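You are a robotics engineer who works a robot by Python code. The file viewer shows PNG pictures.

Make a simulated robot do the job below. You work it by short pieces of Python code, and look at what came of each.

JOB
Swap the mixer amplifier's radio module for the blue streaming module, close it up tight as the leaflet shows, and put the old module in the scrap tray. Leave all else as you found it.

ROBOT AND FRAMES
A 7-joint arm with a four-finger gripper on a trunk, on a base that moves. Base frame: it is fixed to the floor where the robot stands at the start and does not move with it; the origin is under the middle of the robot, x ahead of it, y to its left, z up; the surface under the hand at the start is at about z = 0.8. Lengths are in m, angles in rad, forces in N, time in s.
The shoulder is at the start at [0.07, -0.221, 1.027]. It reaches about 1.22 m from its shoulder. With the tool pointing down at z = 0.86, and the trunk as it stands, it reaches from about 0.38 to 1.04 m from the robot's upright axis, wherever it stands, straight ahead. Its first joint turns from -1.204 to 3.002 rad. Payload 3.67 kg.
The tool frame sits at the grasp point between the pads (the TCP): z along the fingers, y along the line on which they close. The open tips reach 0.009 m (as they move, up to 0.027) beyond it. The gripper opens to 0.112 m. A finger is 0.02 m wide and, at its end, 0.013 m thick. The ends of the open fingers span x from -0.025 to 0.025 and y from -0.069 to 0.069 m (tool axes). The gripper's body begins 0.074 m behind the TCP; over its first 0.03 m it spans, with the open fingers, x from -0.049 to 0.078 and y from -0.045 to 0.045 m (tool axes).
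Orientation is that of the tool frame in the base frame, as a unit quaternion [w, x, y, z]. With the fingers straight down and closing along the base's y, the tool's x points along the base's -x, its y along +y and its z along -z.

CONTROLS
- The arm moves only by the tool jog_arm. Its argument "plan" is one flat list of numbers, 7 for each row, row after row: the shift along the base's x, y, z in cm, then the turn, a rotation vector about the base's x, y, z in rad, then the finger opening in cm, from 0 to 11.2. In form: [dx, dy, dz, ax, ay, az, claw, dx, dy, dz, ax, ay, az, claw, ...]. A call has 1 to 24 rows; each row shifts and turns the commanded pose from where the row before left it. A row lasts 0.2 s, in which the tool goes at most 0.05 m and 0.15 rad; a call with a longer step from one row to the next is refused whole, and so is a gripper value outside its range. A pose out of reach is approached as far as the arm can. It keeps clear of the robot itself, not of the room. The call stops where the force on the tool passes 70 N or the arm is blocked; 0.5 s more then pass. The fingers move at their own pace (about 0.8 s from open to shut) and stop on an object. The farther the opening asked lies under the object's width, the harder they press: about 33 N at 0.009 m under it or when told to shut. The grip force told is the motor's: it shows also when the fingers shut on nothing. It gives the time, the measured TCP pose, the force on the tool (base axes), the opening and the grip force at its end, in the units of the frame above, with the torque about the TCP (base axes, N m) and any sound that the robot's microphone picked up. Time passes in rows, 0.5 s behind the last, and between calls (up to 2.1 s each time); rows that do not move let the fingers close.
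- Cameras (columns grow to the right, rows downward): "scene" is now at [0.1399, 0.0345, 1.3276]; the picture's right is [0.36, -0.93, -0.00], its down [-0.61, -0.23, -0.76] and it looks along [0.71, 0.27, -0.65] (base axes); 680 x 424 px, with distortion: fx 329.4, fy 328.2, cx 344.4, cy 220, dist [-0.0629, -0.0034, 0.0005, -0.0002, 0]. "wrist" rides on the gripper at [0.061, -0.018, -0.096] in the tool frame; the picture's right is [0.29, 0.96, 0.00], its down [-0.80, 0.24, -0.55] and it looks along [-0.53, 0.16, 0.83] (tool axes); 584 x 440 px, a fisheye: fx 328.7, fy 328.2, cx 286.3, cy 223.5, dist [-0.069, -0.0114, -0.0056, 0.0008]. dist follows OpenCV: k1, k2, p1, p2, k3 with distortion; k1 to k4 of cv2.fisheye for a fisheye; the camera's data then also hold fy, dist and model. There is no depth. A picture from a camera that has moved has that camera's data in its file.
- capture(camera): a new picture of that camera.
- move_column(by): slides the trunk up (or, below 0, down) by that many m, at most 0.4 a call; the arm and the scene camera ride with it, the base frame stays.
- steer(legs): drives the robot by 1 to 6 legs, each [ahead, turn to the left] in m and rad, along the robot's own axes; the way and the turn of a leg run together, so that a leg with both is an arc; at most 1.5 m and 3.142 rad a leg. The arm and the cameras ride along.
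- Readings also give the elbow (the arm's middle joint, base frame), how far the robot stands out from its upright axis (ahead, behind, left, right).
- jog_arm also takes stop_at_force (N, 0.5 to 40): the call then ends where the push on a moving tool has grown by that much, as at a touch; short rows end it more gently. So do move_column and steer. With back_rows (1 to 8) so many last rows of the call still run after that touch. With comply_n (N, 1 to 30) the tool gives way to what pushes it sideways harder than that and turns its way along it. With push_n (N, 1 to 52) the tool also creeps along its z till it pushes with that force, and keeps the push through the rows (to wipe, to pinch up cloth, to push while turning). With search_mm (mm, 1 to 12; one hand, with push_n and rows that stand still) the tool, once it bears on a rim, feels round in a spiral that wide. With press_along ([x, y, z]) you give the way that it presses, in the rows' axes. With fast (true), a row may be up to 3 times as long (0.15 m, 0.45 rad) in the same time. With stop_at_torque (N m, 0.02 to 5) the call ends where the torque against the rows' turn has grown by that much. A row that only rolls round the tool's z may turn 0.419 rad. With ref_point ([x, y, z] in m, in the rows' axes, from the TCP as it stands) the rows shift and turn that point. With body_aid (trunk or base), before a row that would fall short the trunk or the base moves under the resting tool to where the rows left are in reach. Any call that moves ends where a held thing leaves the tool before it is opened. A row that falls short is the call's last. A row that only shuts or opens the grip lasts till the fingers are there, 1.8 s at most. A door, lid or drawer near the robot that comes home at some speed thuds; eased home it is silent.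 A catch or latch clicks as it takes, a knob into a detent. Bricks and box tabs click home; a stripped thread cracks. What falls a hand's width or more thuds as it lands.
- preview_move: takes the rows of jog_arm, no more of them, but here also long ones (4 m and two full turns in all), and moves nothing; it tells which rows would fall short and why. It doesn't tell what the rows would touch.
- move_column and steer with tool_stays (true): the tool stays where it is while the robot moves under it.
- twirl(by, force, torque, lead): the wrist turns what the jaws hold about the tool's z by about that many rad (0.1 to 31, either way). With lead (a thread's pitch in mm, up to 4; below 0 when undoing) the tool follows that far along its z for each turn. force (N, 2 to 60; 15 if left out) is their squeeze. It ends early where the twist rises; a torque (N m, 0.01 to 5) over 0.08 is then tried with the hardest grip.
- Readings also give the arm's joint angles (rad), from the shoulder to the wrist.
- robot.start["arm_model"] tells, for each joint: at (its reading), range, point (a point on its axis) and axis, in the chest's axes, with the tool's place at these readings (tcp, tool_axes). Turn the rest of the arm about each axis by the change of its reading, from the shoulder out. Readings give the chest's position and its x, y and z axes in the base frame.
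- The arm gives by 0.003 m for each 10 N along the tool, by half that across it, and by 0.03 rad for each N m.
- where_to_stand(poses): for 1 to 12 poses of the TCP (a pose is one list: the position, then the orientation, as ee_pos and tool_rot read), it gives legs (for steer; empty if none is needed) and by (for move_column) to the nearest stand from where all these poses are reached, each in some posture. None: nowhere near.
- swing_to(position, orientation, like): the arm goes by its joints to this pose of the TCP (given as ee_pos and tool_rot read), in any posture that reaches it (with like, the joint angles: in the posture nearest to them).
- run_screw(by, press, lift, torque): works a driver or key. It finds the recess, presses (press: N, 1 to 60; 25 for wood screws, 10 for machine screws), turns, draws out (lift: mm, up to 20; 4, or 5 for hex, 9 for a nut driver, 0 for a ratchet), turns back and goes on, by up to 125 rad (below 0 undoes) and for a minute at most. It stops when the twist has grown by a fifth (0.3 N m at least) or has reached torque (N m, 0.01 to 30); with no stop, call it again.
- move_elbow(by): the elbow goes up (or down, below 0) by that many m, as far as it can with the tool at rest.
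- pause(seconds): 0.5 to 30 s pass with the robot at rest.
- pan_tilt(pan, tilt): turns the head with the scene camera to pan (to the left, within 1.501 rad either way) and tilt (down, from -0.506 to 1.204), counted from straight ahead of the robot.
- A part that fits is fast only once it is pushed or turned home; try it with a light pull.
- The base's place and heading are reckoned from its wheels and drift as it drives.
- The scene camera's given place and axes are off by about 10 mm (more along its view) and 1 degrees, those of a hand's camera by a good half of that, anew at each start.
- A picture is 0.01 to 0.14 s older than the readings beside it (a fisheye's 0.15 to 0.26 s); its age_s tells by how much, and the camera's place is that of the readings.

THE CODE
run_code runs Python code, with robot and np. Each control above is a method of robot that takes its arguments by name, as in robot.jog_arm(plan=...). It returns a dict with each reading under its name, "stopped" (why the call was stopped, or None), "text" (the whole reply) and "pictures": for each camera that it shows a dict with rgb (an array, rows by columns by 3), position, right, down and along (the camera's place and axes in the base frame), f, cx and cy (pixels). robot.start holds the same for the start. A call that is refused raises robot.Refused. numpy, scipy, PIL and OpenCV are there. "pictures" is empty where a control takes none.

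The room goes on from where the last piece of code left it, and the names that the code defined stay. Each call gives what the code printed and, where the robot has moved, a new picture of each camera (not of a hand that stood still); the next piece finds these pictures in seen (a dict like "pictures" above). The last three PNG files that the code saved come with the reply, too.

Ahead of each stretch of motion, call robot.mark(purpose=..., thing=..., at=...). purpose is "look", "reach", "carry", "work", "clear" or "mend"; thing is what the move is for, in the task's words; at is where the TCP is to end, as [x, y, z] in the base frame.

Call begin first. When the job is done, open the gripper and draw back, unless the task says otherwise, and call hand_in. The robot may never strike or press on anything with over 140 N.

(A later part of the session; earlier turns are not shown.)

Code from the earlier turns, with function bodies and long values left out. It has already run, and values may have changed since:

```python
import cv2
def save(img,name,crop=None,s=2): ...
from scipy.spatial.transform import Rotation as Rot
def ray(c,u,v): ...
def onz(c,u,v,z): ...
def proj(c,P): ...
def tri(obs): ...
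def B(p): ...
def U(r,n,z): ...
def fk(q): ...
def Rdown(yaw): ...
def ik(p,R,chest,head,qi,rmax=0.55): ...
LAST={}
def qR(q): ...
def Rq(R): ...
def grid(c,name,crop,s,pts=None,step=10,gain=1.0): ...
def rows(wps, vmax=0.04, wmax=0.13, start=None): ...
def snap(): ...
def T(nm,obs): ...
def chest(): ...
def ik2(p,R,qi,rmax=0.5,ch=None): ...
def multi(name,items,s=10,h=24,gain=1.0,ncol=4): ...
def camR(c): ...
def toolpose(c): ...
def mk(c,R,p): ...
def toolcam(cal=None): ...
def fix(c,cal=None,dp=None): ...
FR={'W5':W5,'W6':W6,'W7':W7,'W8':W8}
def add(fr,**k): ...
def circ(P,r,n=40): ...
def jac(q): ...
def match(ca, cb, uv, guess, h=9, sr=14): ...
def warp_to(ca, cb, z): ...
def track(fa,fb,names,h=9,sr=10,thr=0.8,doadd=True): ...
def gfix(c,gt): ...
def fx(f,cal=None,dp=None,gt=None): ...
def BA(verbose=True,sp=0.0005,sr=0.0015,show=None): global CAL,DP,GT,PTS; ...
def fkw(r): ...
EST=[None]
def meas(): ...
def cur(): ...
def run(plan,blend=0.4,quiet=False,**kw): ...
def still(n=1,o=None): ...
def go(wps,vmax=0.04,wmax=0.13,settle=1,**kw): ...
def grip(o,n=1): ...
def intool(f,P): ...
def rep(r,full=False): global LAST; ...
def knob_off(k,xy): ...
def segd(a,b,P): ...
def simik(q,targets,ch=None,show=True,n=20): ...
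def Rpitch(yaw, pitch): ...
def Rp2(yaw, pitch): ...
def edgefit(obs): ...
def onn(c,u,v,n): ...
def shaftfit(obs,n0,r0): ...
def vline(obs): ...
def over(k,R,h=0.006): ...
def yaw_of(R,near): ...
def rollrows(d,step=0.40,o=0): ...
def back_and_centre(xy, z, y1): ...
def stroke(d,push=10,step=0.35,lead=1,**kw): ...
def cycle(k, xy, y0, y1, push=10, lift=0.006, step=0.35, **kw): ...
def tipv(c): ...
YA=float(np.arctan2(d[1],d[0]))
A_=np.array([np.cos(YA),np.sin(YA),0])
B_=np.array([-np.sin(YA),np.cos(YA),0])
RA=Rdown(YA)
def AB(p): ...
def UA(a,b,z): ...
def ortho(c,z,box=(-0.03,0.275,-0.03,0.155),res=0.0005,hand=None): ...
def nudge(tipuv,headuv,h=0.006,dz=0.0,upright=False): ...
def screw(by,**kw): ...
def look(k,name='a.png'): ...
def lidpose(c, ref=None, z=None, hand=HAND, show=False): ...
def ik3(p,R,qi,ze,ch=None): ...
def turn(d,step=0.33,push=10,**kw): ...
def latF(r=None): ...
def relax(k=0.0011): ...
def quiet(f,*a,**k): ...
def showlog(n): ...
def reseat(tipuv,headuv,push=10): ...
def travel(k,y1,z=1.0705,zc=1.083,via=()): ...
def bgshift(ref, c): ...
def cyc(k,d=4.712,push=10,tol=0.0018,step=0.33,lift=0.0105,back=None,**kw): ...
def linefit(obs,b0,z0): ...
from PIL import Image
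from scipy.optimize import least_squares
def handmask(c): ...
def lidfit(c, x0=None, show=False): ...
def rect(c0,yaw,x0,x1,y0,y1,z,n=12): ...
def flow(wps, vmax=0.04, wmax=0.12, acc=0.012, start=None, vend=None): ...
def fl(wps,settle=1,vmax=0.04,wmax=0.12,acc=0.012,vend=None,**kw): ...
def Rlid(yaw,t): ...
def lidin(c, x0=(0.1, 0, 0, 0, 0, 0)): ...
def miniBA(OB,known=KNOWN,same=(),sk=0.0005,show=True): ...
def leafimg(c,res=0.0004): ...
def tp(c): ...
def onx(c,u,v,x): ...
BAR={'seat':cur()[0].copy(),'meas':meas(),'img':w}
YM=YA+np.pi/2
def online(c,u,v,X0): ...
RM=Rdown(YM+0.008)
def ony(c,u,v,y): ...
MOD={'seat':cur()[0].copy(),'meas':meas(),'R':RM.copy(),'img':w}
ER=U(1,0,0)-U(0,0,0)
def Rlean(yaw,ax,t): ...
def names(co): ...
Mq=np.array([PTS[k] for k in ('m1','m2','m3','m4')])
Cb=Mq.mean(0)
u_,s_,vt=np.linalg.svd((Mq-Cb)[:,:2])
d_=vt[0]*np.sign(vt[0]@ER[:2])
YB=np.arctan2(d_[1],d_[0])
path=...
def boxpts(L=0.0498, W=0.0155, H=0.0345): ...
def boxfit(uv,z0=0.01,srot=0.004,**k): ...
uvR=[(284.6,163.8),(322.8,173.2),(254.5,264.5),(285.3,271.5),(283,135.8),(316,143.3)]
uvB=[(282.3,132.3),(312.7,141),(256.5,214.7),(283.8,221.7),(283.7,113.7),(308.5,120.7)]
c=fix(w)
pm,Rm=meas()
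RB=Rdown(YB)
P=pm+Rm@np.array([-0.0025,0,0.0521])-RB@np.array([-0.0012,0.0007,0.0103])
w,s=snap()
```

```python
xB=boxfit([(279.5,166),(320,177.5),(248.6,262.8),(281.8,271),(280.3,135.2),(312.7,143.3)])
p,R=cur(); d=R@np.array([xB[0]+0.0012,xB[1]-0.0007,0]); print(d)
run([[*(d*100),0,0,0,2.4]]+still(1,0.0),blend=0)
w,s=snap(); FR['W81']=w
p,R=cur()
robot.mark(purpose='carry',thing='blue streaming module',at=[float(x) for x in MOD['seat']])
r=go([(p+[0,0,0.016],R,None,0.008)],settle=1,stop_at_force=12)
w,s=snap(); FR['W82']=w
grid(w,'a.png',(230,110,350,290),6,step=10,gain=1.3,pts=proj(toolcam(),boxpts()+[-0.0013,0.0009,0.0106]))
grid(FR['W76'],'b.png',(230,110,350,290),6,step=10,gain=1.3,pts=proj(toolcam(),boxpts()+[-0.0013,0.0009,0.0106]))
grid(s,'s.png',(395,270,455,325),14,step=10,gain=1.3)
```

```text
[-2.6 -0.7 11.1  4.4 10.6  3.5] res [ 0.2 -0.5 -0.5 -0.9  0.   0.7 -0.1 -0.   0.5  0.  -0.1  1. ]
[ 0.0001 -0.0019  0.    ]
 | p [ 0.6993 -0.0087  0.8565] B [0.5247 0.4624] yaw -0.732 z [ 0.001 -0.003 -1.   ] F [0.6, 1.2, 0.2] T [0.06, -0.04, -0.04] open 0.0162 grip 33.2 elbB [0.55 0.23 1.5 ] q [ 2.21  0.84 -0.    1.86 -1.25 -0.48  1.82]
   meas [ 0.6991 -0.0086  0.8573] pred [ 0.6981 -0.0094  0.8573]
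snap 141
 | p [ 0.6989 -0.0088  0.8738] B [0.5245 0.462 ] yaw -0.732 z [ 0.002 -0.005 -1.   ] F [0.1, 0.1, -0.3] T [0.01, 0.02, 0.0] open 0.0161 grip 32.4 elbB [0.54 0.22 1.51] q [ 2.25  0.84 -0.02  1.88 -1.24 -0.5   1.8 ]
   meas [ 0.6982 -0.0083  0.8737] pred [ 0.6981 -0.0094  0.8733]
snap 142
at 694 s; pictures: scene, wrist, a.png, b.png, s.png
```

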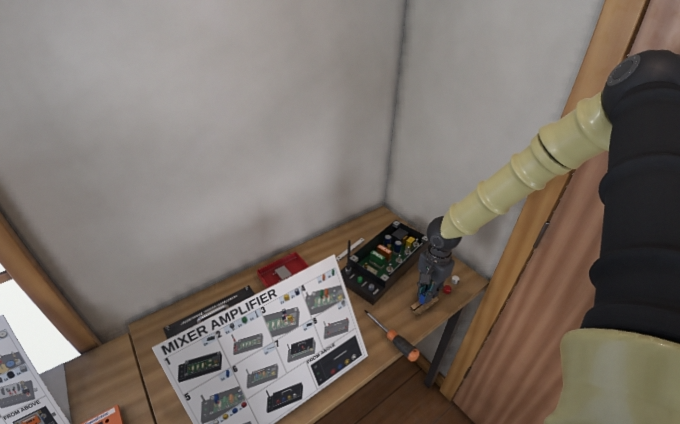

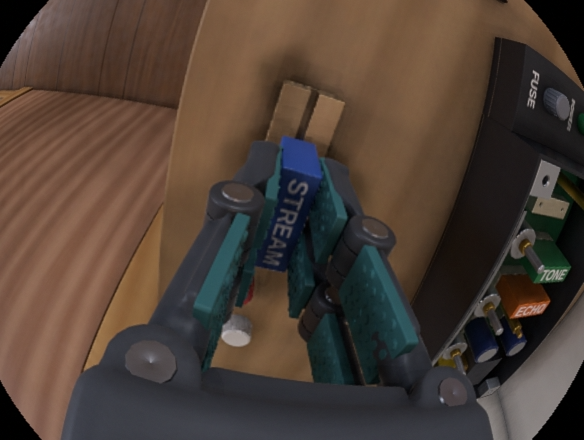

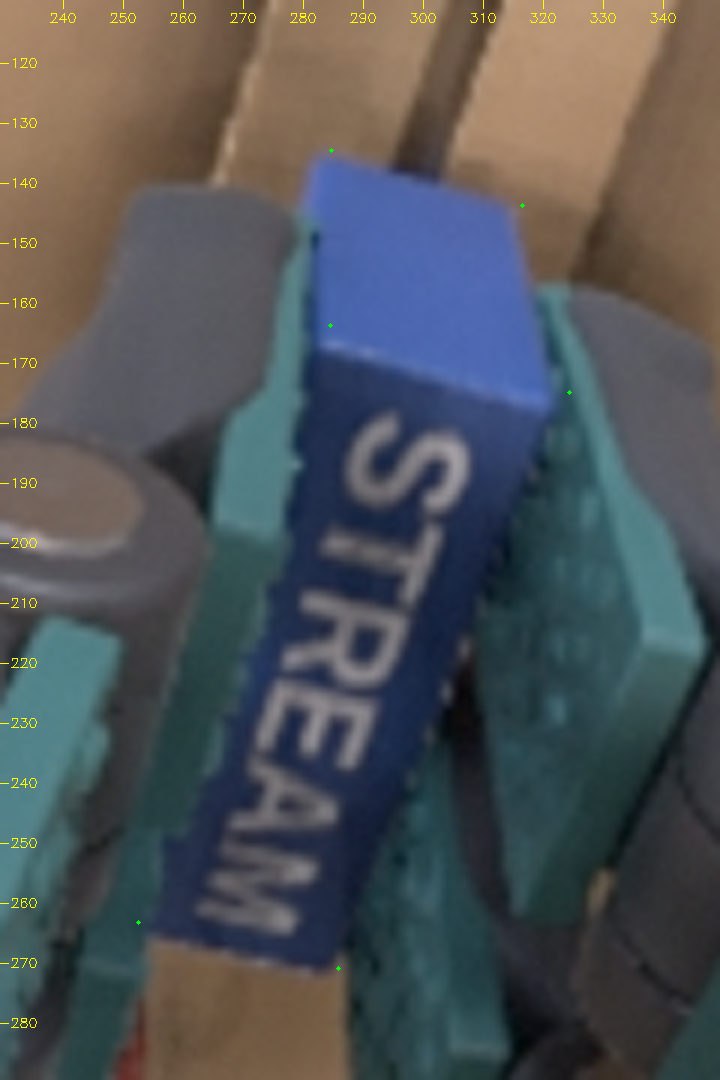

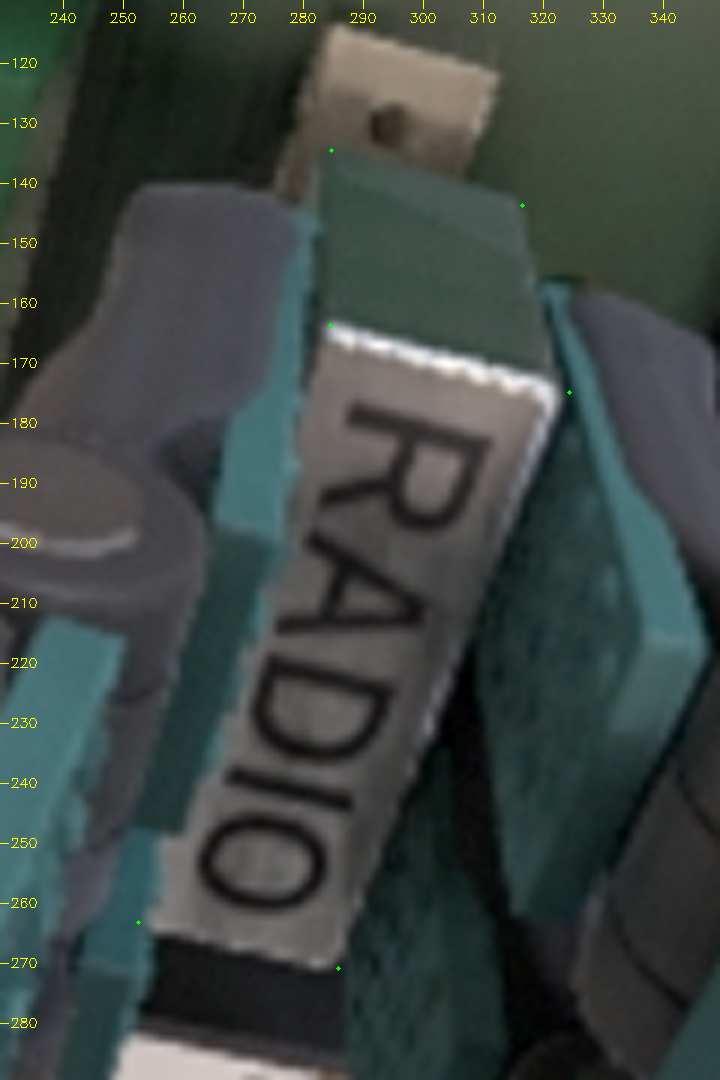

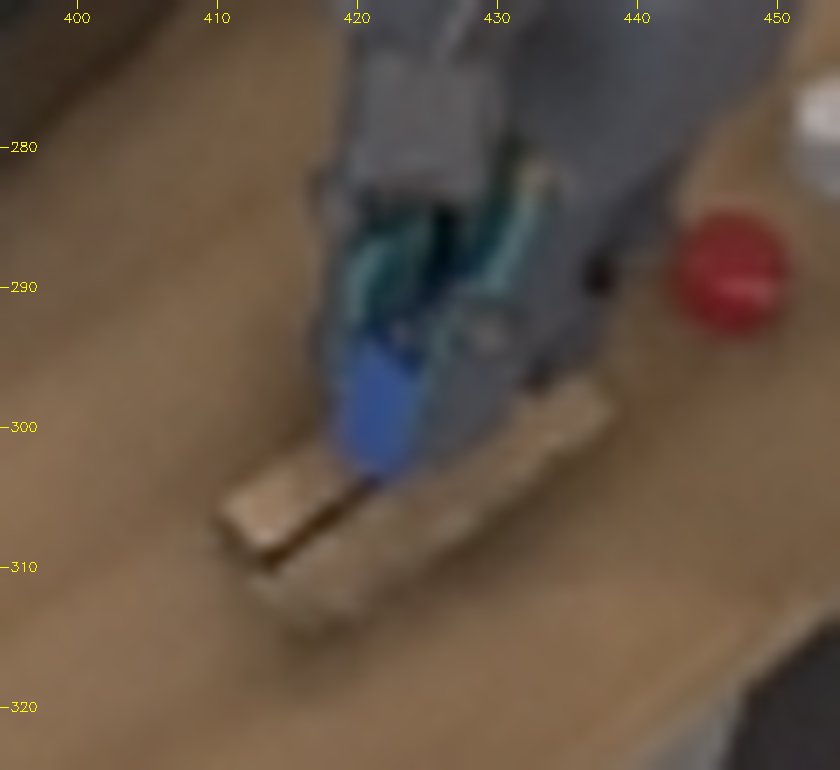

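```python
p,R=cur(); Ps=MOD['seat'].copy(); print(AB(Ps),AB(MOD['meas'][0]))
path=[(p+[0,0,0.05],Rdown(YB+0.1),None),(U(0.51,0.52,0.965),Rdown(-0.1),None),(U(0.488,0.62,0.96),Rdown(0.65),None),(Ps+[0,0,0.065],RM,None),(Ps+[0,0,0.0311],RM,None)]
simik(LAST['joint angles'],path)
robot.mark(purpose='carry',thing='blue streaming module',at=[float(x) for x in Ps])
fl(path,settle=2,vmax=0.04,wmax=0.145,acc=0.011)
w,s=snap(); FR['W83']=w
def bg(ca,cb,pts,h=10,sr=10):
    out=[]
    for uv in pts:
        m,q=match(ca,cb,uv,uv,h,sr); out.append(m); print(uv,np.round(np.array(m)-uv,2),round(q,2))
    return out
bg(FR['W76'],w,[(296,126),(309,47),(419,61),(188,20),(140,140),(210,165),(97,143),(429,190),(460,118)])
Image.fromarray(np.hstack([cv2.resize(c['rgb'][90:200,250:350],None,fx=6,fy=6,interpolation=cv2.INTER_CUBIC) for c in (FR['W76'],w)])).save('a.png')
```

```text
[0.0344 0.0796 0.8624] [0.0352 0.0801 0.8625]
[ 2.38  0.87 -0.04  1.92 -1.21 -0.6   1.67] elb [0.55 0.18 1.53] maxr 0.55 fore 0.277 hand 0.245 lim 0.59 j6 0.51
[ 2.36  0.89  0.13  1.86 -1.2  -0.76  1.15] elb [0.55 0.18 1.53] maxr 0.55 fore 0.273 hand 0.232 lim 0.59 j6 0.61
[ 2.14  0.84  0.4   1.67 -1.17 -0.86  0.41] elb [0.54 0.25 1.48] maxr 0.55 fore 0.243 hand 0.212 lim 0.62 j6 0.76
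[ 2.    0.79  0.51  1.55 -1.16 -0.87  0.03] elb [0.53 0.29 1.45] maxr 0.54 fore 0.230 hand 0.211 lim 0.84 j6 0.86
[ 1.94  0.77  0.51  1.53 -1.17 -0.83  0.03] elb [0.53 0.3  1.43] maxr 0.53 fore 0.220 hand 0.213 lim 0.96 j6 0.83
17 rows
 | p [0.8022 0.1718 0.8925] B [0.48   0.6653] yaw 1.029 z [-0.003  0.001 -1.   ] F [0.4, 0.9, -0.5] T [0.0, 0.0, -0.04] open 0.0161 grip 32.8 elbB [0.52 0.3  1.43] q [ 1.93  0.78  0.52  1.52 -1.17 -0.84  0.02]
    ['mean force: [-0.17, 0.35, -0.05]']
   meas [0.8026 0.1721 0.8933] pred [0.8014 0.1718 0.8935]
snap 143
(296, 126) [-0.75  0.  ] 0.99
(309, 47) [-1.75 -0.25] 0.98
(419, 61) [-1.75 -1.5 ] 1.0
(188, 20) [-1.5  1. ] 0.77
(140, 140) [-0.5   1.25] 0.99
(210, 165) [-0.5  0.5] 0.99
(97, 143) [-0.25  1.75] 0.94
(429, 190) [-0.25 -1.25] 0.99
(460, 118) [-1.  -1.5] 1.0
at 698 s; pictures: scene, wrist, a.png
```

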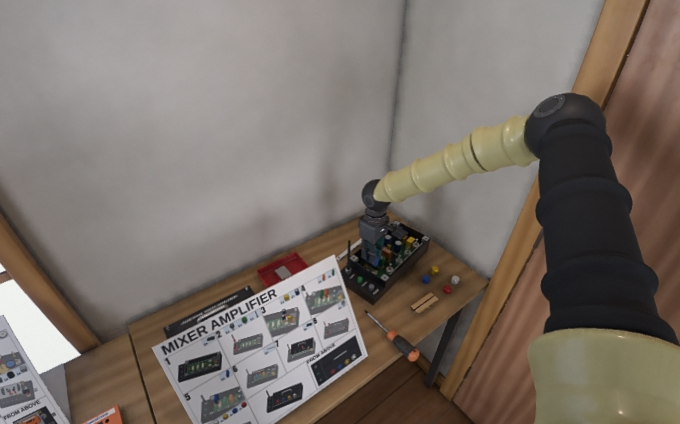

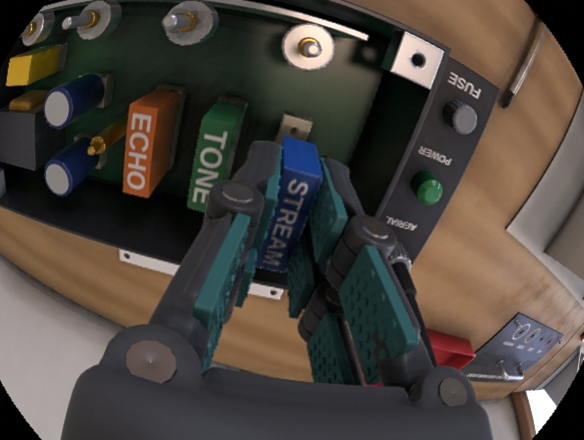

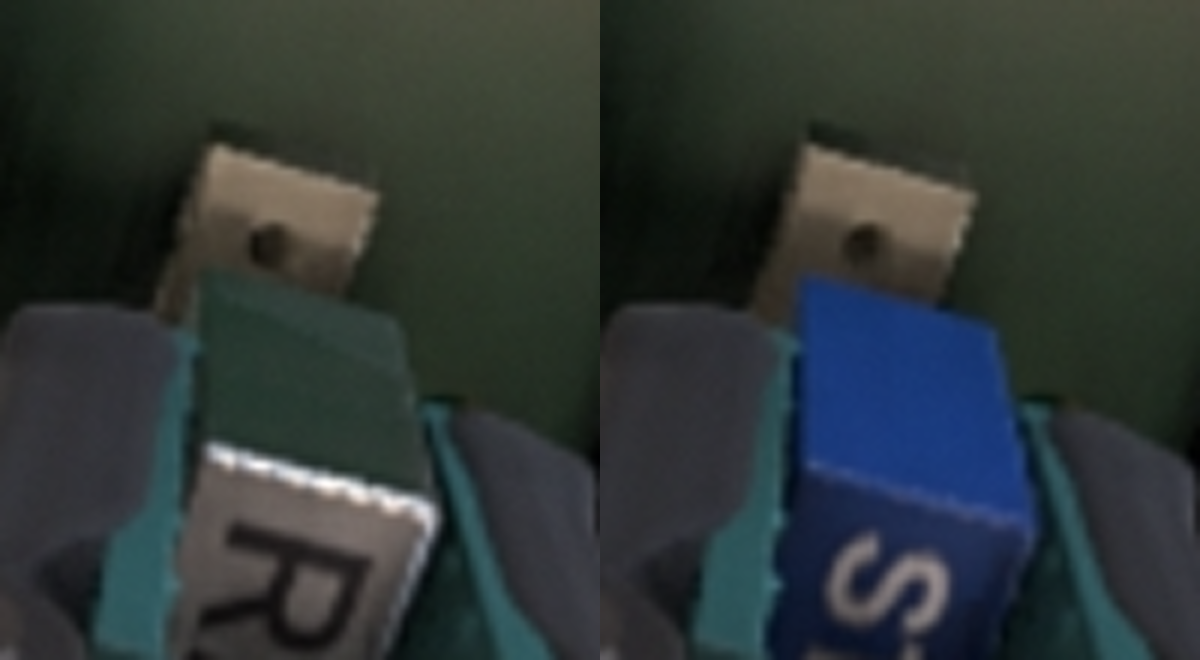

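```python
r=go([(Ps+[0,0,0.011],RM,None,0.005)],settle=1,stop_at_force=3)
w,s=snap(); FR['W84']=w
def relpose(cr,cn,feats,h=9,sr=9,show=False,srot=0.004):
    # cr: posed reference camera; cn: new camera with a guessed pose; feats: (u,v,z) in cr. returns cn posed in cr's frame
    for it in range(2):
        P=[];uv=[]; cache={}
        for u,v,z in feats:
            X=onz(cr,u,v,z); g=proj(cn,X)[0]
            if not(8<g[0]<576 and 8<g[1]<432): continue
            if z not in cache: cache[z]=warp_to(cr,cn,z)
            m,q=match(cache[z],cn,g,g,h,sr)
            if q>0.75: P.append(X); uv.append(m)
        cam=lambda x,c0=cn: mk(c0,Rot.from_rotvec(x[:3]).as_matrix()@camR(c0),c0['position']+x[3:])
        s_=least_squares(lambda x: np.r_[((proj(cam(x),P)-uv)/0.3).ravel(),x[:3]/srot,x[3:]/0.003],np.zeros(6),x_scale=0.001,loss='soft_l1')
        cn=cam(s_.x)
    print('relpose',len(P),'rms %.2f'%(np.sqrt(np.mean(s_.fun[:-6]**2))*.3), (s_.fun[:-6]*.3).round(1) if show else '')
    return cn
FE=[(452,72,0.8627),(432,50,0.8627),(300,30,0.858),(335,70,0.858),(296,70,0.858),(198,165,0.8526),(192,205,0.8526),(187,230,0.8526),(112,140,0.8526),(110,175,0.8526),(110,212,0.8526),(25,128,0.853),(30,205,0.853),(385,38,0.858),(490,103,0.838),(450,180,0.838),(420,258,0.838)]
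c75=fix(FR['W75']); p75,R75=tp(c75)
for f in ('W76','W83','W84'):
    cn=relpose(c75,fix(FR[f]),FE,show=f=='W84'); pn_,Rn_=tp(cn)
    tip=lambda p,R:p+R@np.array([-0.001,0,0.05])
    print(f,'pins rel',(np.array([A_,B_,[0,0,1]])@(tip(pn_,Rn_)-tip(p75,R75))*1000).round(2),'rot',(Rot.from_matrix(Rn_@R75.T).as_rotvec()*1000).round(1))
Image.fromarray(np.hstack([cv2.resize(c['rgb'][90:200,250:350],None,fx=6,fy=6,interpolation=cv2.INTER_CUBIC) for c in (FR['W75'],w)])).save('a.png')
```

```text
| p [0.8012 0.1719 0.8728] B [0.4792 0.6647] yaw 1.028 z [-0.003 -0.002 -1.   ] F [0.0, 0.4, 0.1] T [0.02, 0.0, 0.0] open 0.0161 grip 32.7 elbB [0.52 0.31 1.42] q [ 1.9   0.76  0.52  1.51 -1.17 -0.81  0.02]
   meas [0.8019 0.1715 0.8726] pred [0.8014 0.1718 0.8734]
snap 144
relpose 17 rms 0.20 
W76 pins rel [ 0.55  0.08 31.12] rot [-4.6 -4.7 -0.2]
relpose 17 rms 0.56 
W83 pins rel [ 0.35  0.   31.18] rot [-6.7 -2.2 -8.2]
relpose 17 rms 0.11 [ 0.  -0.   0.  -0.   0.  -0.   0.   0.5 -0.2 -0.   0.  -0.   0.   0.  -0.2  0.   0.   0.   0.   0.   0.   0.  -0.  -0.2 -0.   0.1  0.  -0.  -0.
 -0.   0.  -0.   0.  -0. ]
W84 pins rel [ 0.23 -0.18 10.96] rot [-5.3  2.8  0.8]
at 700 s; pictures: scene, wrist, a.png
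```

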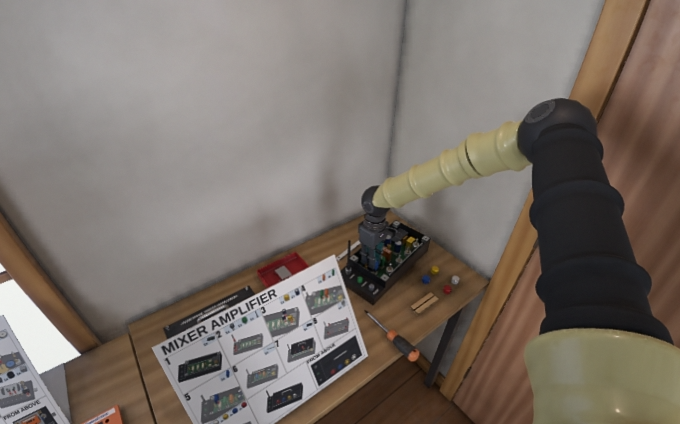

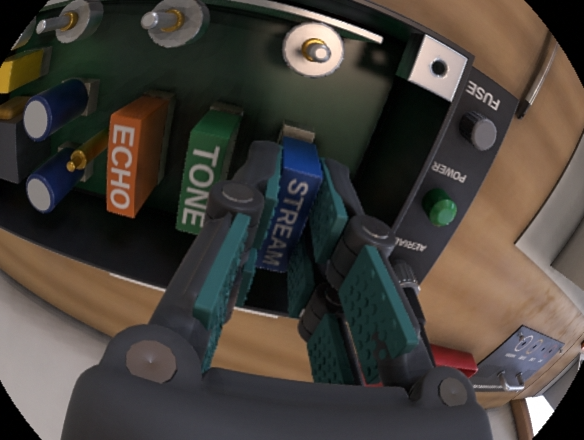

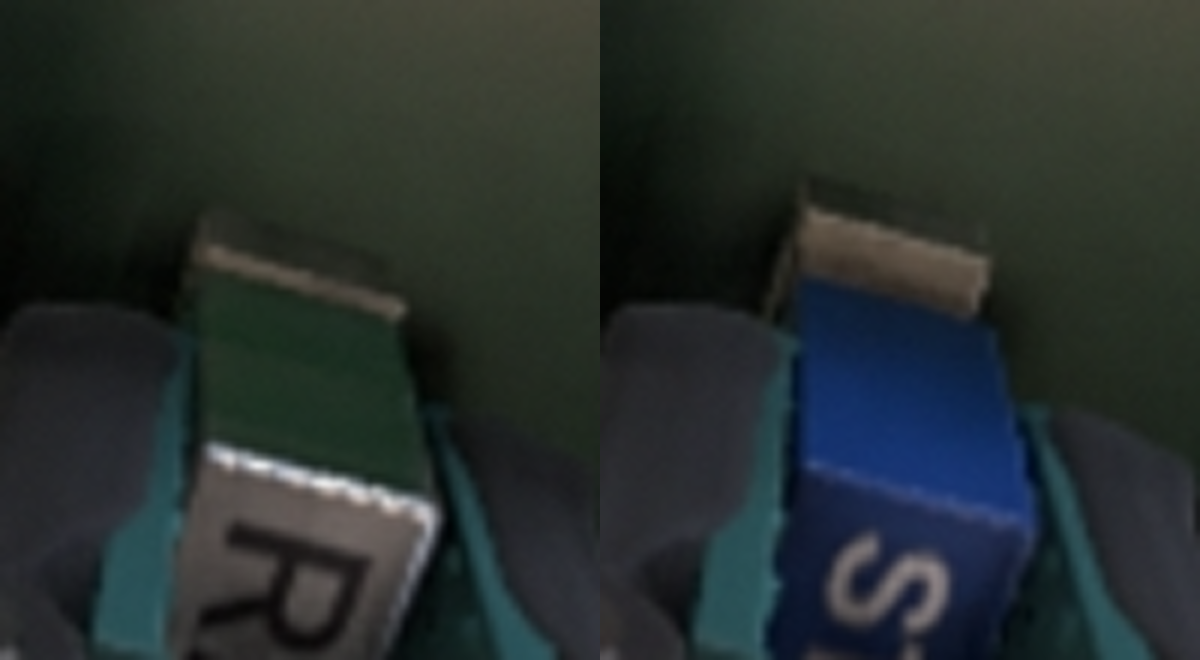

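```python
robot.mark(purpose='work',thing='blue streaming module',at=[float(x) for x in Ps-[0,0,0.001]])
p,R=cur()
r=go([(p+[0,0,-0.014],RM,None,0.002)],settle=1,stop_at_force=6)
w,s=snap(); FR['W85']=w
def modrel(w):
    cn=relpose(c75,fix(w),FE); pn_,Rn_=tp(cn)
    print('pins rel',(np.array([A_,B_,[0,0,1]])@(tip(pn_,Rn_)-tip(p75,R75))*1000).round(2),'rot',(Rot.from_matrix(Rn_@R75.T).as_rotvec()*1000).round(1))
    Image.fromarray(np.hstack([cv2.resize(c['rgb'][100:200,250:350],None,fx=6,fy=6,interpolation=cv2.INTER_CUBIC) for c in (FR['W75'],w)])).save('a.png')
modrel(w)
```

```text
STOP stopped in row 6: the force on the tool changed by as much as was asked; the commanded pose now lies on the row's line, as far along as the tool got | p [0.8009 0.172  0.8665] B [0.4789 0.6646] yaw 1.027 z [-0.001  0.002 -1.   ] F [-1.4, -0.5, 1.8] T [-0.03, 0.09, -0.03] open 0.0161 grip 32.9 elbB [0.52 0.31 1.41] q [ 1.89  0.76  0.52  1.5  -1.17 -0.8   0.02]
   meas [0.8014 0.1722 0.8666] pred [0.8016 0.1716 0.8591]
snap 145
relpose 17 rms 0.92 
pins rel [-0.01 -0.36  5.04] rot [-1.5  4.  -1.2]
at 702 s; pictures: scene, wrist, a.png
```

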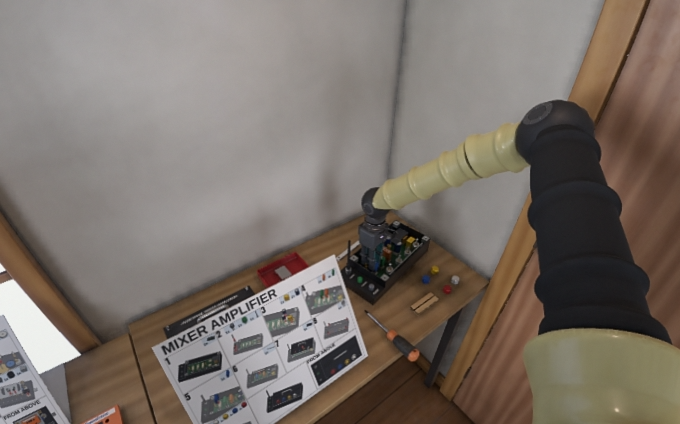

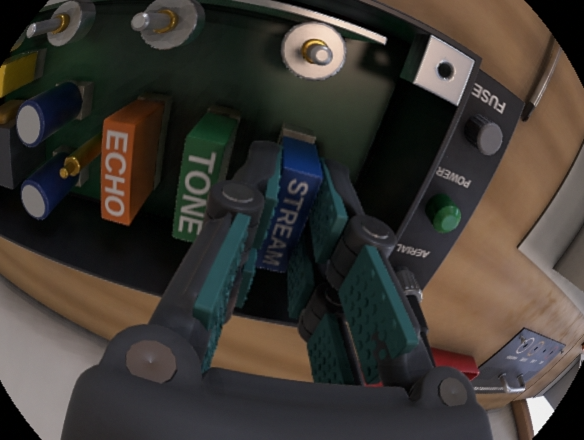

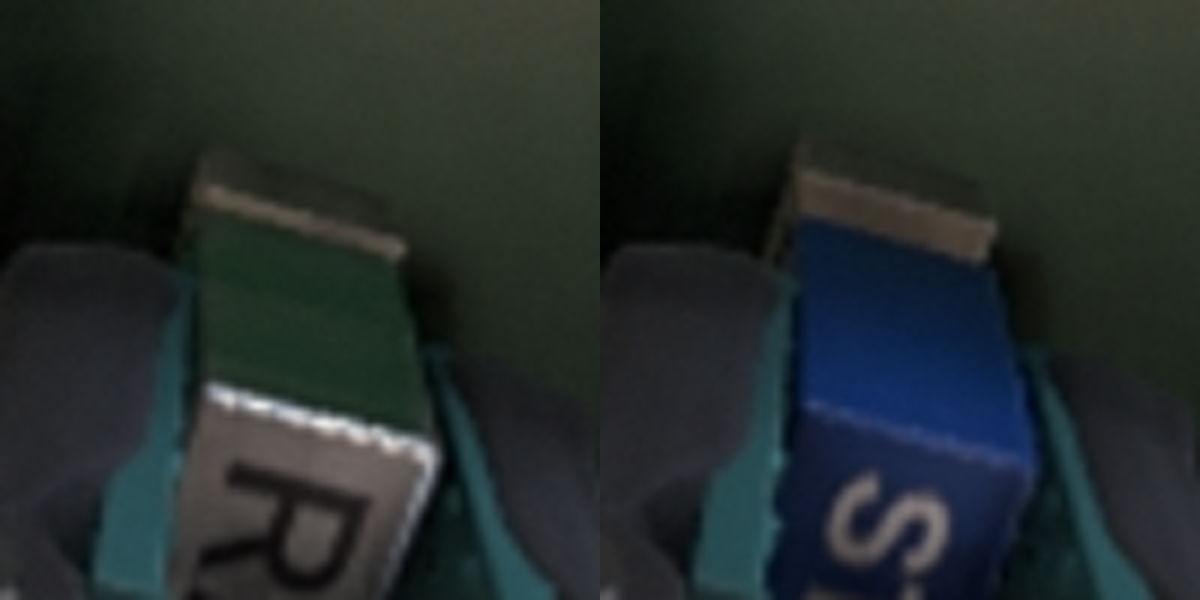

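```python
c=fx('W78'); grid(c,'b.png',(250,100,350,200),9,step=10,gain=1.2)
for zf in (0.801,0.804):
    k=[B(onz(c,*u,zf+0.016))[:2] for u in ((276.5,112),(330.5,121),(311,189.3),(259.5,185.3))]
    t_=[B(onz(c,*u,zf+0.008))[:2] for u in ((338.3,130),(323.3,177.5))]
    print(np.round(np.array(k)*1000,1).tolist(),np.round(np.array(t_)*1000,1).tolist())
```

```text
[[258.0, 797.8], [222.6, 796.8], [220.2, 847.4], [256.6, 848.5]] [[210.9, 803.9], [209.9, 841.0]]
[[258.9, 797.0], [224.0, 796.0], [221.7, 845.7], [257.5, 846.9]] [[212.6, 803.1], [211.5, 839.5]]
at 702 s; pictures: b.png
```

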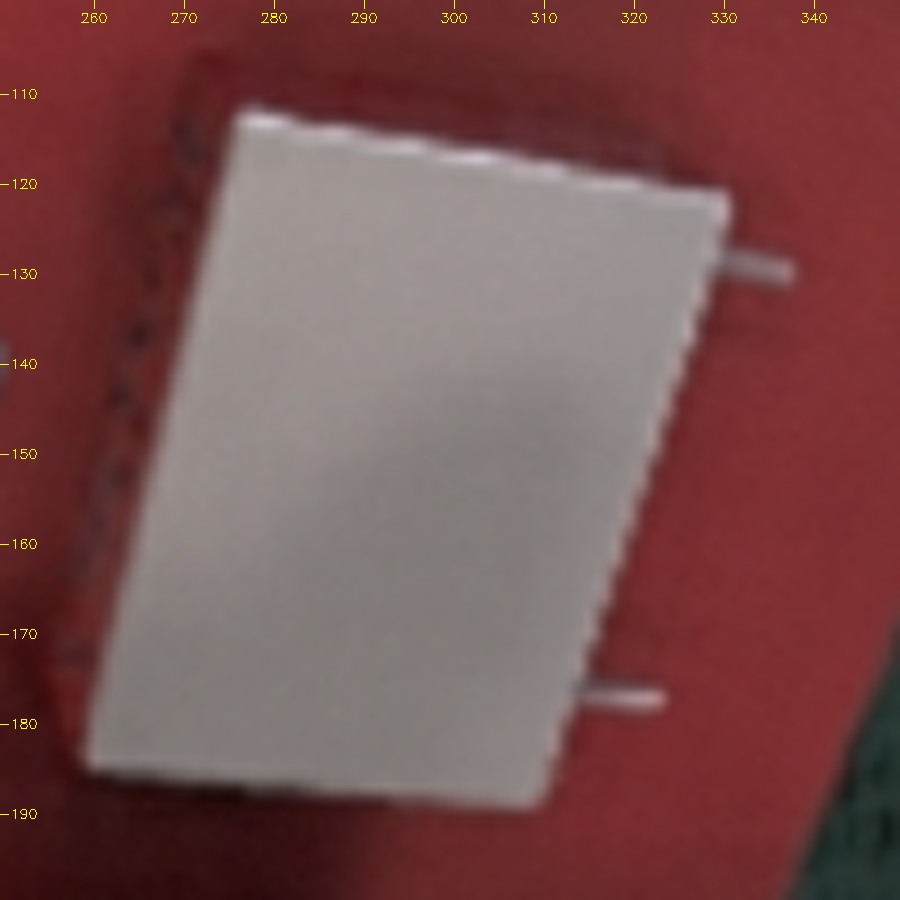

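```python
p,R=cur()
r=go([(p+[0.0003,0.0003,-0.016],RM,None,0.002)],settle=0,stop_at_force=28)
w,s=snap(); FR['W86']=w
modrel(w)
```

```text
| p [0.802  0.1711 0.8616] B [0.4803 0.6646] yaw 1.027 z [ 0.003  0.006 -1.   ] F [-2.7, -2.6, 22.1] T [0.1, 0.06, -0.02] open 0.0161 grip 32.6 elbB [0.52 0.31 1.41] q [ 1.88  0.76  0.52  1.49 -1.16 -0.78  0.02]
    ['heard: snap']
   meas [0.8019 0.171  0.8617] pred [0.8017 0.1725 0.8506]
snap 146
relpose 17 rms 0.15 
pins rel [-0.04 -0.33 -0.89] rot [ 2.9 -0.1 -1.7]
at 704 s; pictures: scene, wrist, a.png
```

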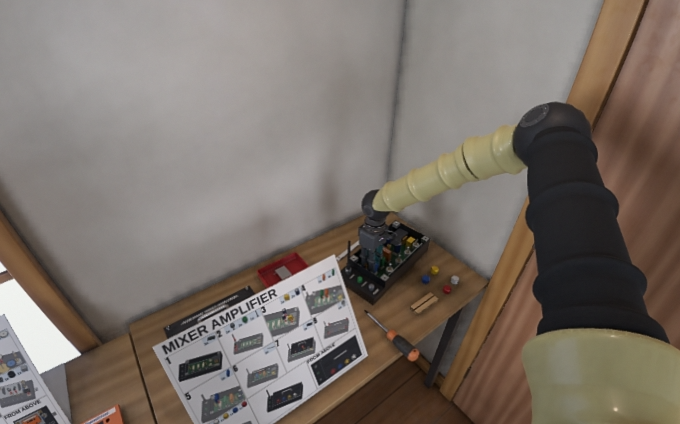

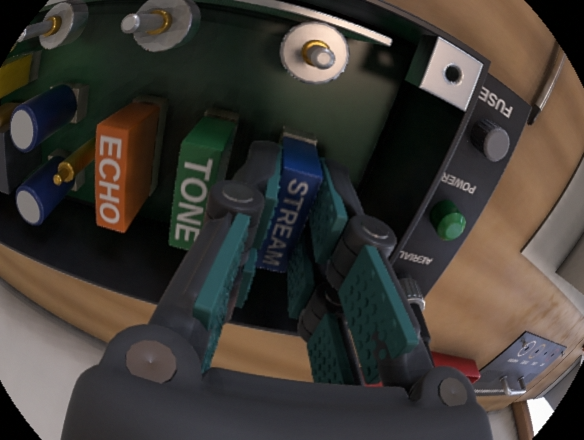

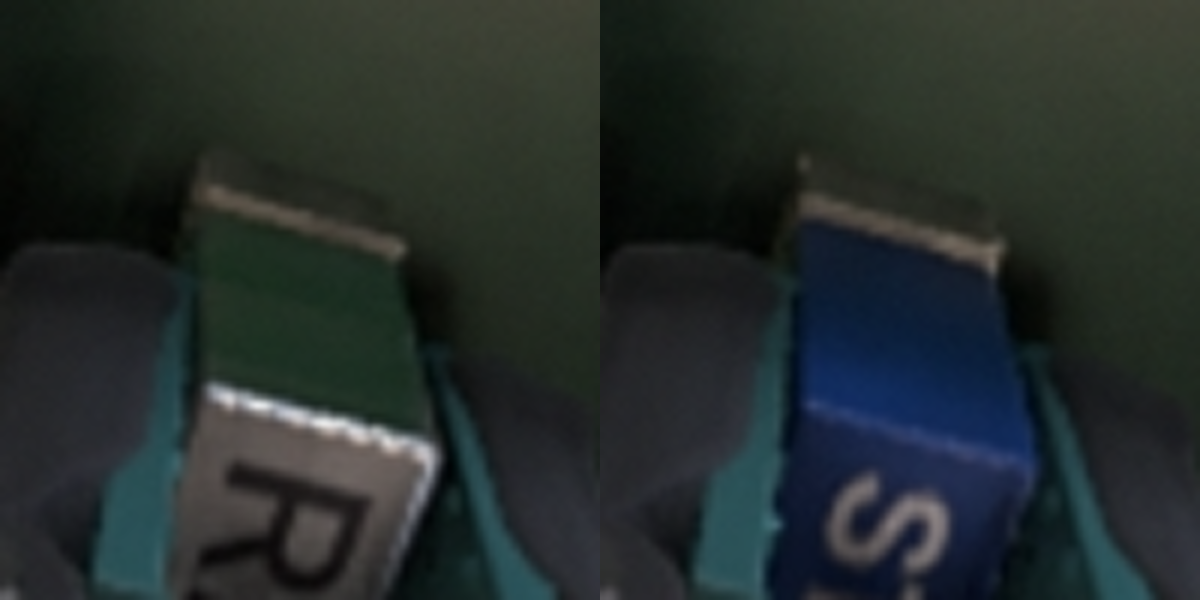

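```python
r=run([[0,0,0.45,0,0,0,0],[0,0,0.45,0,0,0,0],[0,0,0.2,0,0,0,0],[0,0,0.2,0,0,0,0]]+still(2,0))
w,s=snap(); modrel(w)
```

```text
| p [0.8022 0.1713 0.8617] B [0.4804 0.6649] yaw 1.027 z [-0.003  0.001 -1.   ] F [-2.6, -1.7, -5.9] T [0.03, 0.05, 0.01] open 0.0161 grip 32.7 elbB [0.52 0.31 1.41] q [ 1.89  0.75  0.51  1.5  -1.16 -0.79  0.02]
    ['mean force: [-1.4, -0.23, -5.79]']
   meas [0.8027 0.1716 0.8615] pred [0.8019 0.171  0.8747]
snap 147
relpose 17 rms 0.51 
pins rel [-0.09 -0.39 -0.67] rot [-0.1  4.3 -0.5]
at 705 s; pictures: scene, wrist, a.png
```

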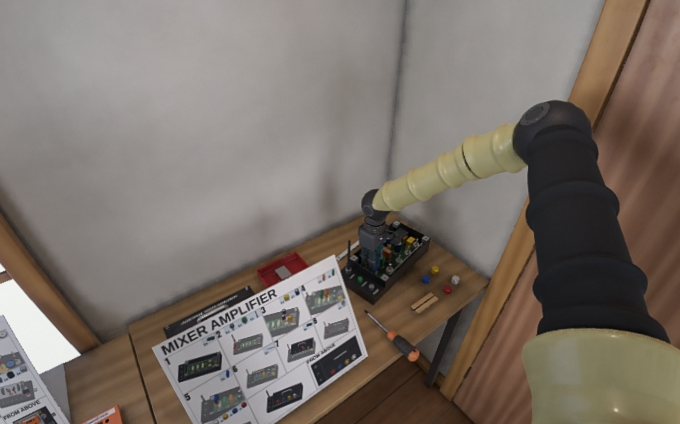

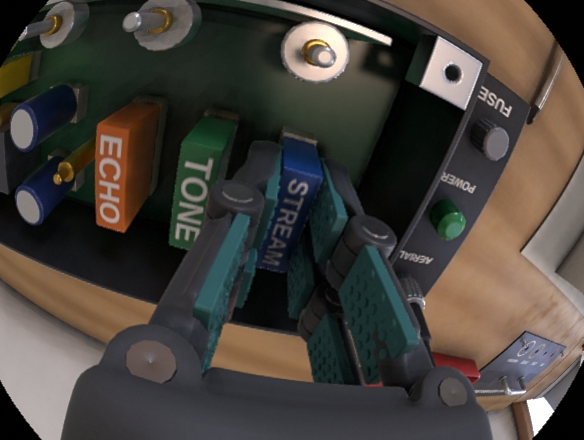

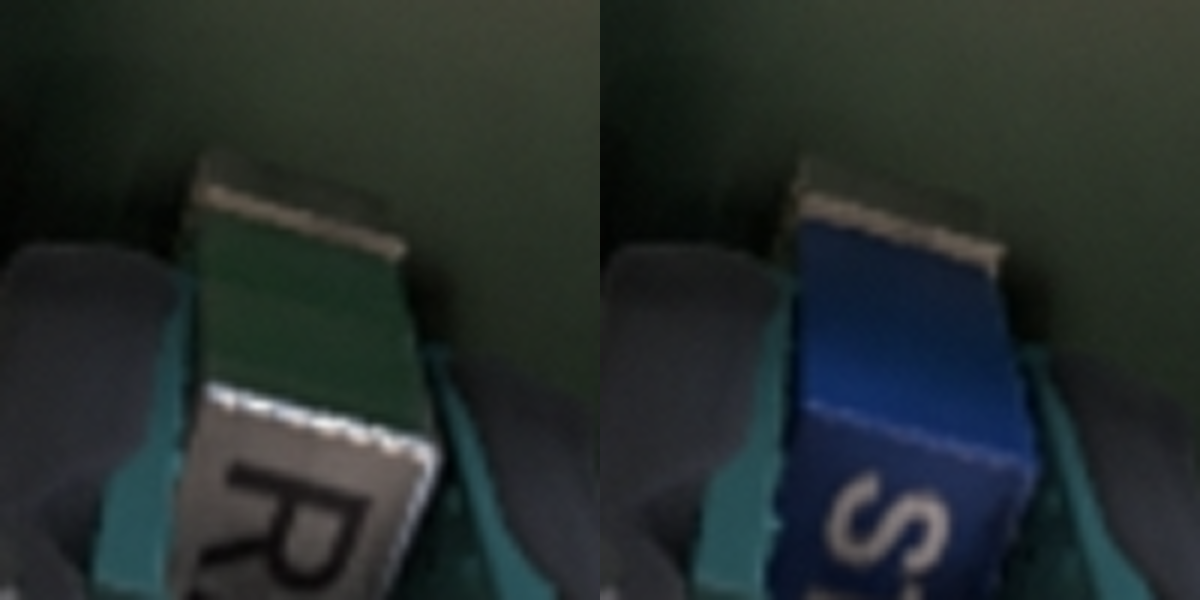

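```python
robot.mark(purpose='clear',thing='blue streaming module',at=[float(x) for x in Ps+[0,0,0.04]])
r=run([[0,0,-0.2,0,0,0,0]]+still(1,2.0)); EST[0]=None
p,R=cur()
r=go([(p+[0,0,0.034],RM,2.0,0.009)],settle=0)
w,s=snap(); FR['W87']=w
grid(w,'a.png',(80,20,380,260),3,step=20,gain=1.3)
p,R=cur(); P=BAR['park']+[0,0,0.022]
robot.mark(purpose='reach',thing='hold-down bar',at=[float(x) for x in BAR['park']])
path=[(UA(0.04,0.088,0.93),Rdown(YM-0.15),2.0),(UA(0.058,0.135,0.935),Rdown(YA+0.8),2.8),(UA(0.0725,0.19,0.91),Rdown(YA+0.1),2.8),(P,RA,2.8)]
fl(path,settle=2,vmax=0.04,wmax=0.145,acc=0.014)
w,s=snap(); FR['W88']=w
grid(w,'w.png',(0,0,584,440),2,step=50,gain=1.2)
```

```text
| p [0.8022 0.1714 0.8621] B [0.4803 0.665 ] yaw 1.027 z [ 0.004  0.005 -1.   ] F [-0.8, 0.4, -0.5] T [0.0, 0.01, -0.02] open 0.0203 grip 0.0 elbB [0.52 0.31 1.41] q [ 1.89  0.75  0.51  1.5  -1.17 -0.78  0.03]
   meas [0.8018 0.171  0.8623] pred [0.8027 0.1716 0.8595]
 | p [0.8022 0.1711 0.8951] B [0.4805 0.6648] yaw 1.025 z [-0.003 -0.006 -1.   ] F [-0.3, 0.1, 0.5] T [-0.01, -0.01, 0.0] open 0.0203 grip 0.0 elbB [0.52 0.3  1.43] q [ 1.95  0.76  0.5   1.52 -1.15 -0.83  0.02]
   meas [0.8024 0.171  0.8952] pred [0.8018 0.171  0.8963]
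snap 148
14 rows
 | p [0.8975 0.254  0.8497] B [0.4956 0.7902] yaw -0.551 z [-0.004 -0.001 -1.   ] F [0.6, 0.7, -0.7] T [0.03, -0.01, -0.01] open 0.0285 grip 0.1 elbB [0.43 0.42 1.37] q [ 1.76  0.49  0.43  1.07 -0.72 -0.84  1.28]
    ['mean force: [-0.03, -0.52, -0.67]']
   meas [0.8966 0.2545 0.8501] pred [0.8965 0.2525 0.8496]
snap 149
at 711 s; pictures: scene, wrist, a.png, w.png
```

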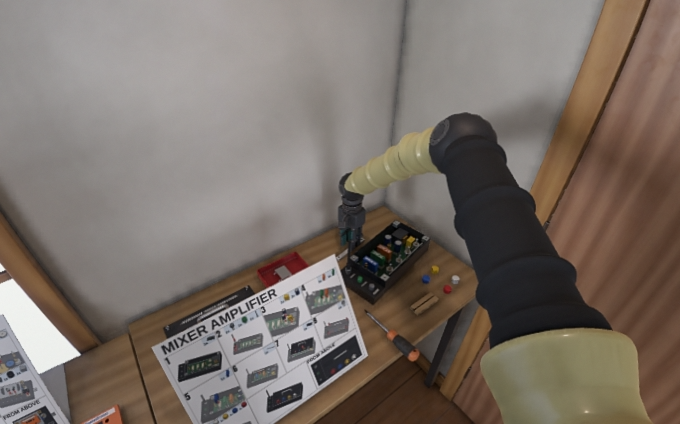

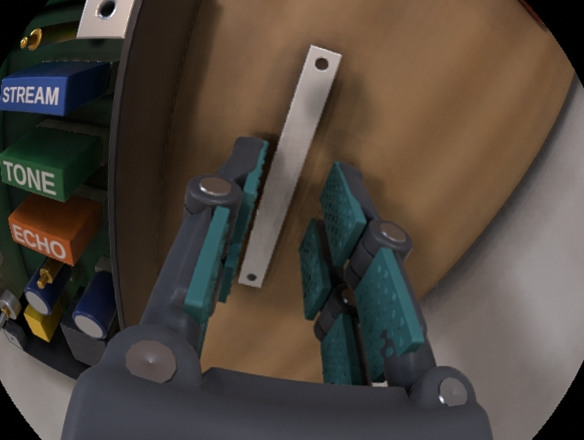

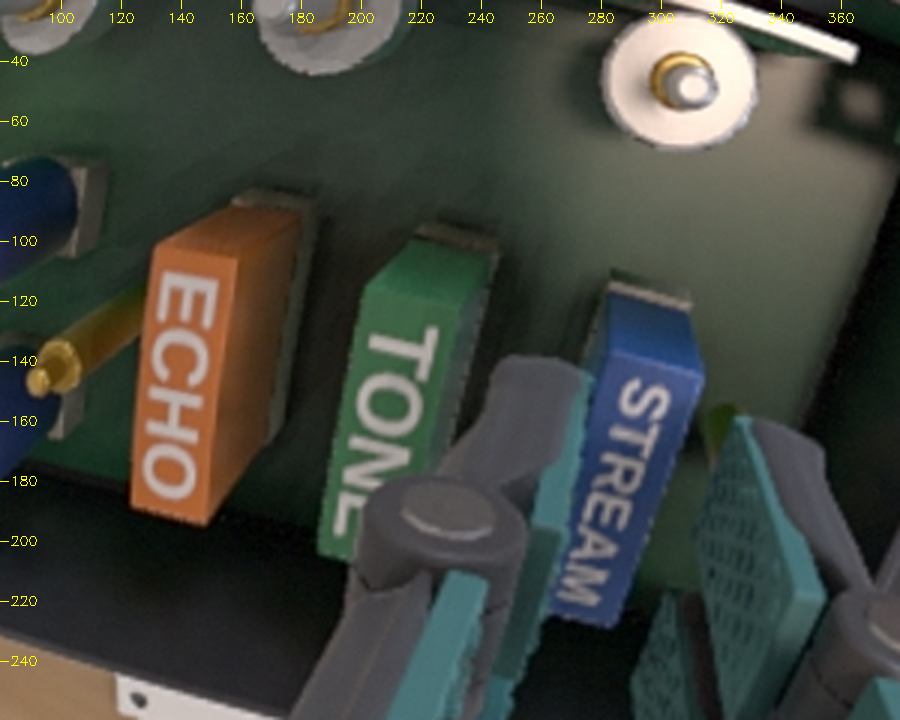

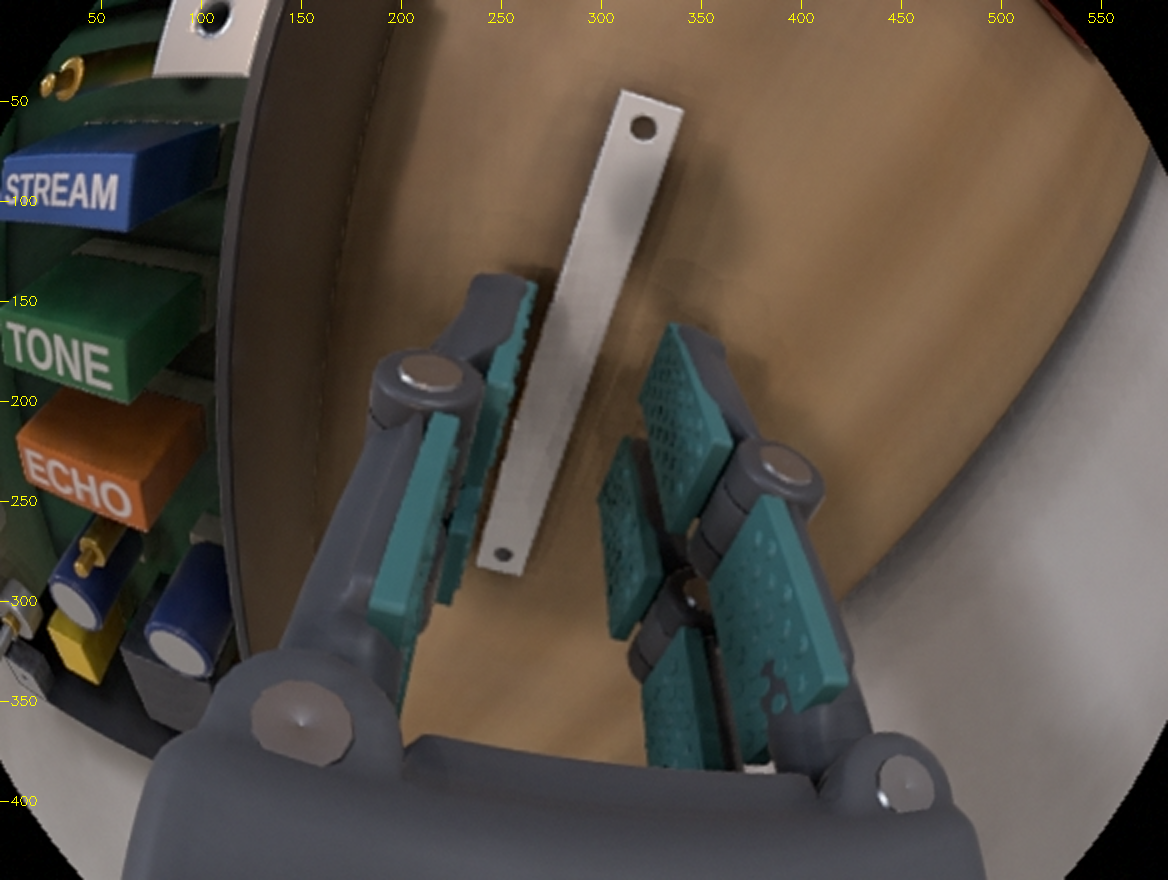

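```python
def blobc(c,u,v,r=9):
    g=cv2.cvtColor(c['rgb'],cv2.COLOR_RGB2GRAY).astype(np.float32); k=6
    for it in range(2):
        im=cv2.resize(cv2.getRectSubPix(g,(2*r+1,2*r+1),(float(u),float(v))),None,fx=k,fy=k,interpolation=cv2.INTER_CUBIC); n=im.shape[0]; cc=n//2
        thr=(np.median(im[cc-k:cc+k,cc-k:cc+k])+np.percentile(im,80))/2
        nl,lab=cv2.connectedComponents((im<thr).astype(np.uint8)); ys,xs=np.nonzero(lab==lab[cc,cc])
        u+=(xs.mean()-(n-1)/2)/k; v+=(ys.mean()-(n-1)/2)/k
    return (round(u,2),round(v,2))
def barfit(c,u1,u2,R=None,L=0.1267):
    t=toolcam(); h=[blobc(c,*u1,11),blobc(c,*u2,6)]
    f=lambda x: np.r_[(proj(t,[x[:3]+np.array([np.cos(x[3]),np.sin(x[3]),0])*s_*L/2 for s_ in (1,-1)])-h).ravel()]
    r=least_squares(f,[0,0,0.03,0],x_scale=0.001); print(h,(r.x*1000).round(2)); return r.x
b70=barfit(FR['W70'],(333.5,66),(252.3,301.3)); b72=barfit(FR['W72'],(334.3,65),(252,300.6)); b88=barfit(w,(321.3,63.8),(251.3,277.2))
```

```text
[(np.float64(333.39), np.float64(65.89)), (np.float64(249.51), np.float64(299.75))] [-0.33 -0.44 22.94  9.66]
[(np.float64(334.45), np.float64(64.86)), (np.float64(252.06), np.float64(300.82))] [ 0.25  0.3  22.03 -0.57]
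[(np.float64(321.3), np.float64(63.39)), (np.float64(251.29), np.float64(276.82))] [-2.09 -1.49 43.39 -4.07]
at 711 s; pictures: none, as the robot has not moved
```

```python
pm,Rm=meas(); EST[0]=(pm,Rm)
P=pm+Rm@b88[:3]-RA@np.array([0.0001,0.0003,0.0228]); print(P,BAR['park'])
r=go([(P+[0,0,0.005],RA,2.5,0.009),(P,RA,2.5,0.0025)],settle=0,stop_at_force=4)
grip(0.8)
w,s=snap(); FR['W89']=w
def bshift(w):
    for uv in ((333.5,66),(252.3,301.3)): m,q=match(FR['W69' if 0 else 'W71'],w,uv,uv,8,8); print(np.round(np.array(m)-uv,2),round(q,2))
bshift(w)
grid(w,'a.png',(150,0,450,330),3,step=20,gain=1.3)
```

```text
[0.8973 0.2519 0.8295] [0.8965 0.2525 0.8276]
 | p [0.8975 0.2492 0.8281] B [0.4988 0.7866] yaw -0.551 z [ 0.002 -0.001 -1.   ] F [1.1, 0.2, -0.1] T [-0.01, 0.04, 0.0] open 0.0253 grip 0.1 elbB [0.43 0.42 1.36] q [ 1.72  0.5   0.45  1.04 -0.74 -0.82  1.28]
   meas [0.8973 0.2499 0.8278] pred [0.8973 0.2519 0.8295]
 | p [0.8975 0.2513 0.8293] B [0.4974 0.7882] yaw -0.551 z [ 0.002  0.001 -1.   ] F [0.1, 0.8, -0.8] T [-0.02, -0.03, -0.02] open 0.0142 grip 20.2 elbB [0.43 0.42 1.36] q [ 1.71  0.5   0.45  1.04 -0.74 -0.82  1.28]
    ['mean force: [-0.13, 0.18, -0.2]']
   meas [0.8977 0.2515 0.8298] pred [0.8973 0.2511 0.8288]
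snap 150
[ 0.25 -2.5 ] 0.99
[ 0.5  -2.25] 0.98
at 713 s; pictures: scene, wrist, a.png
```

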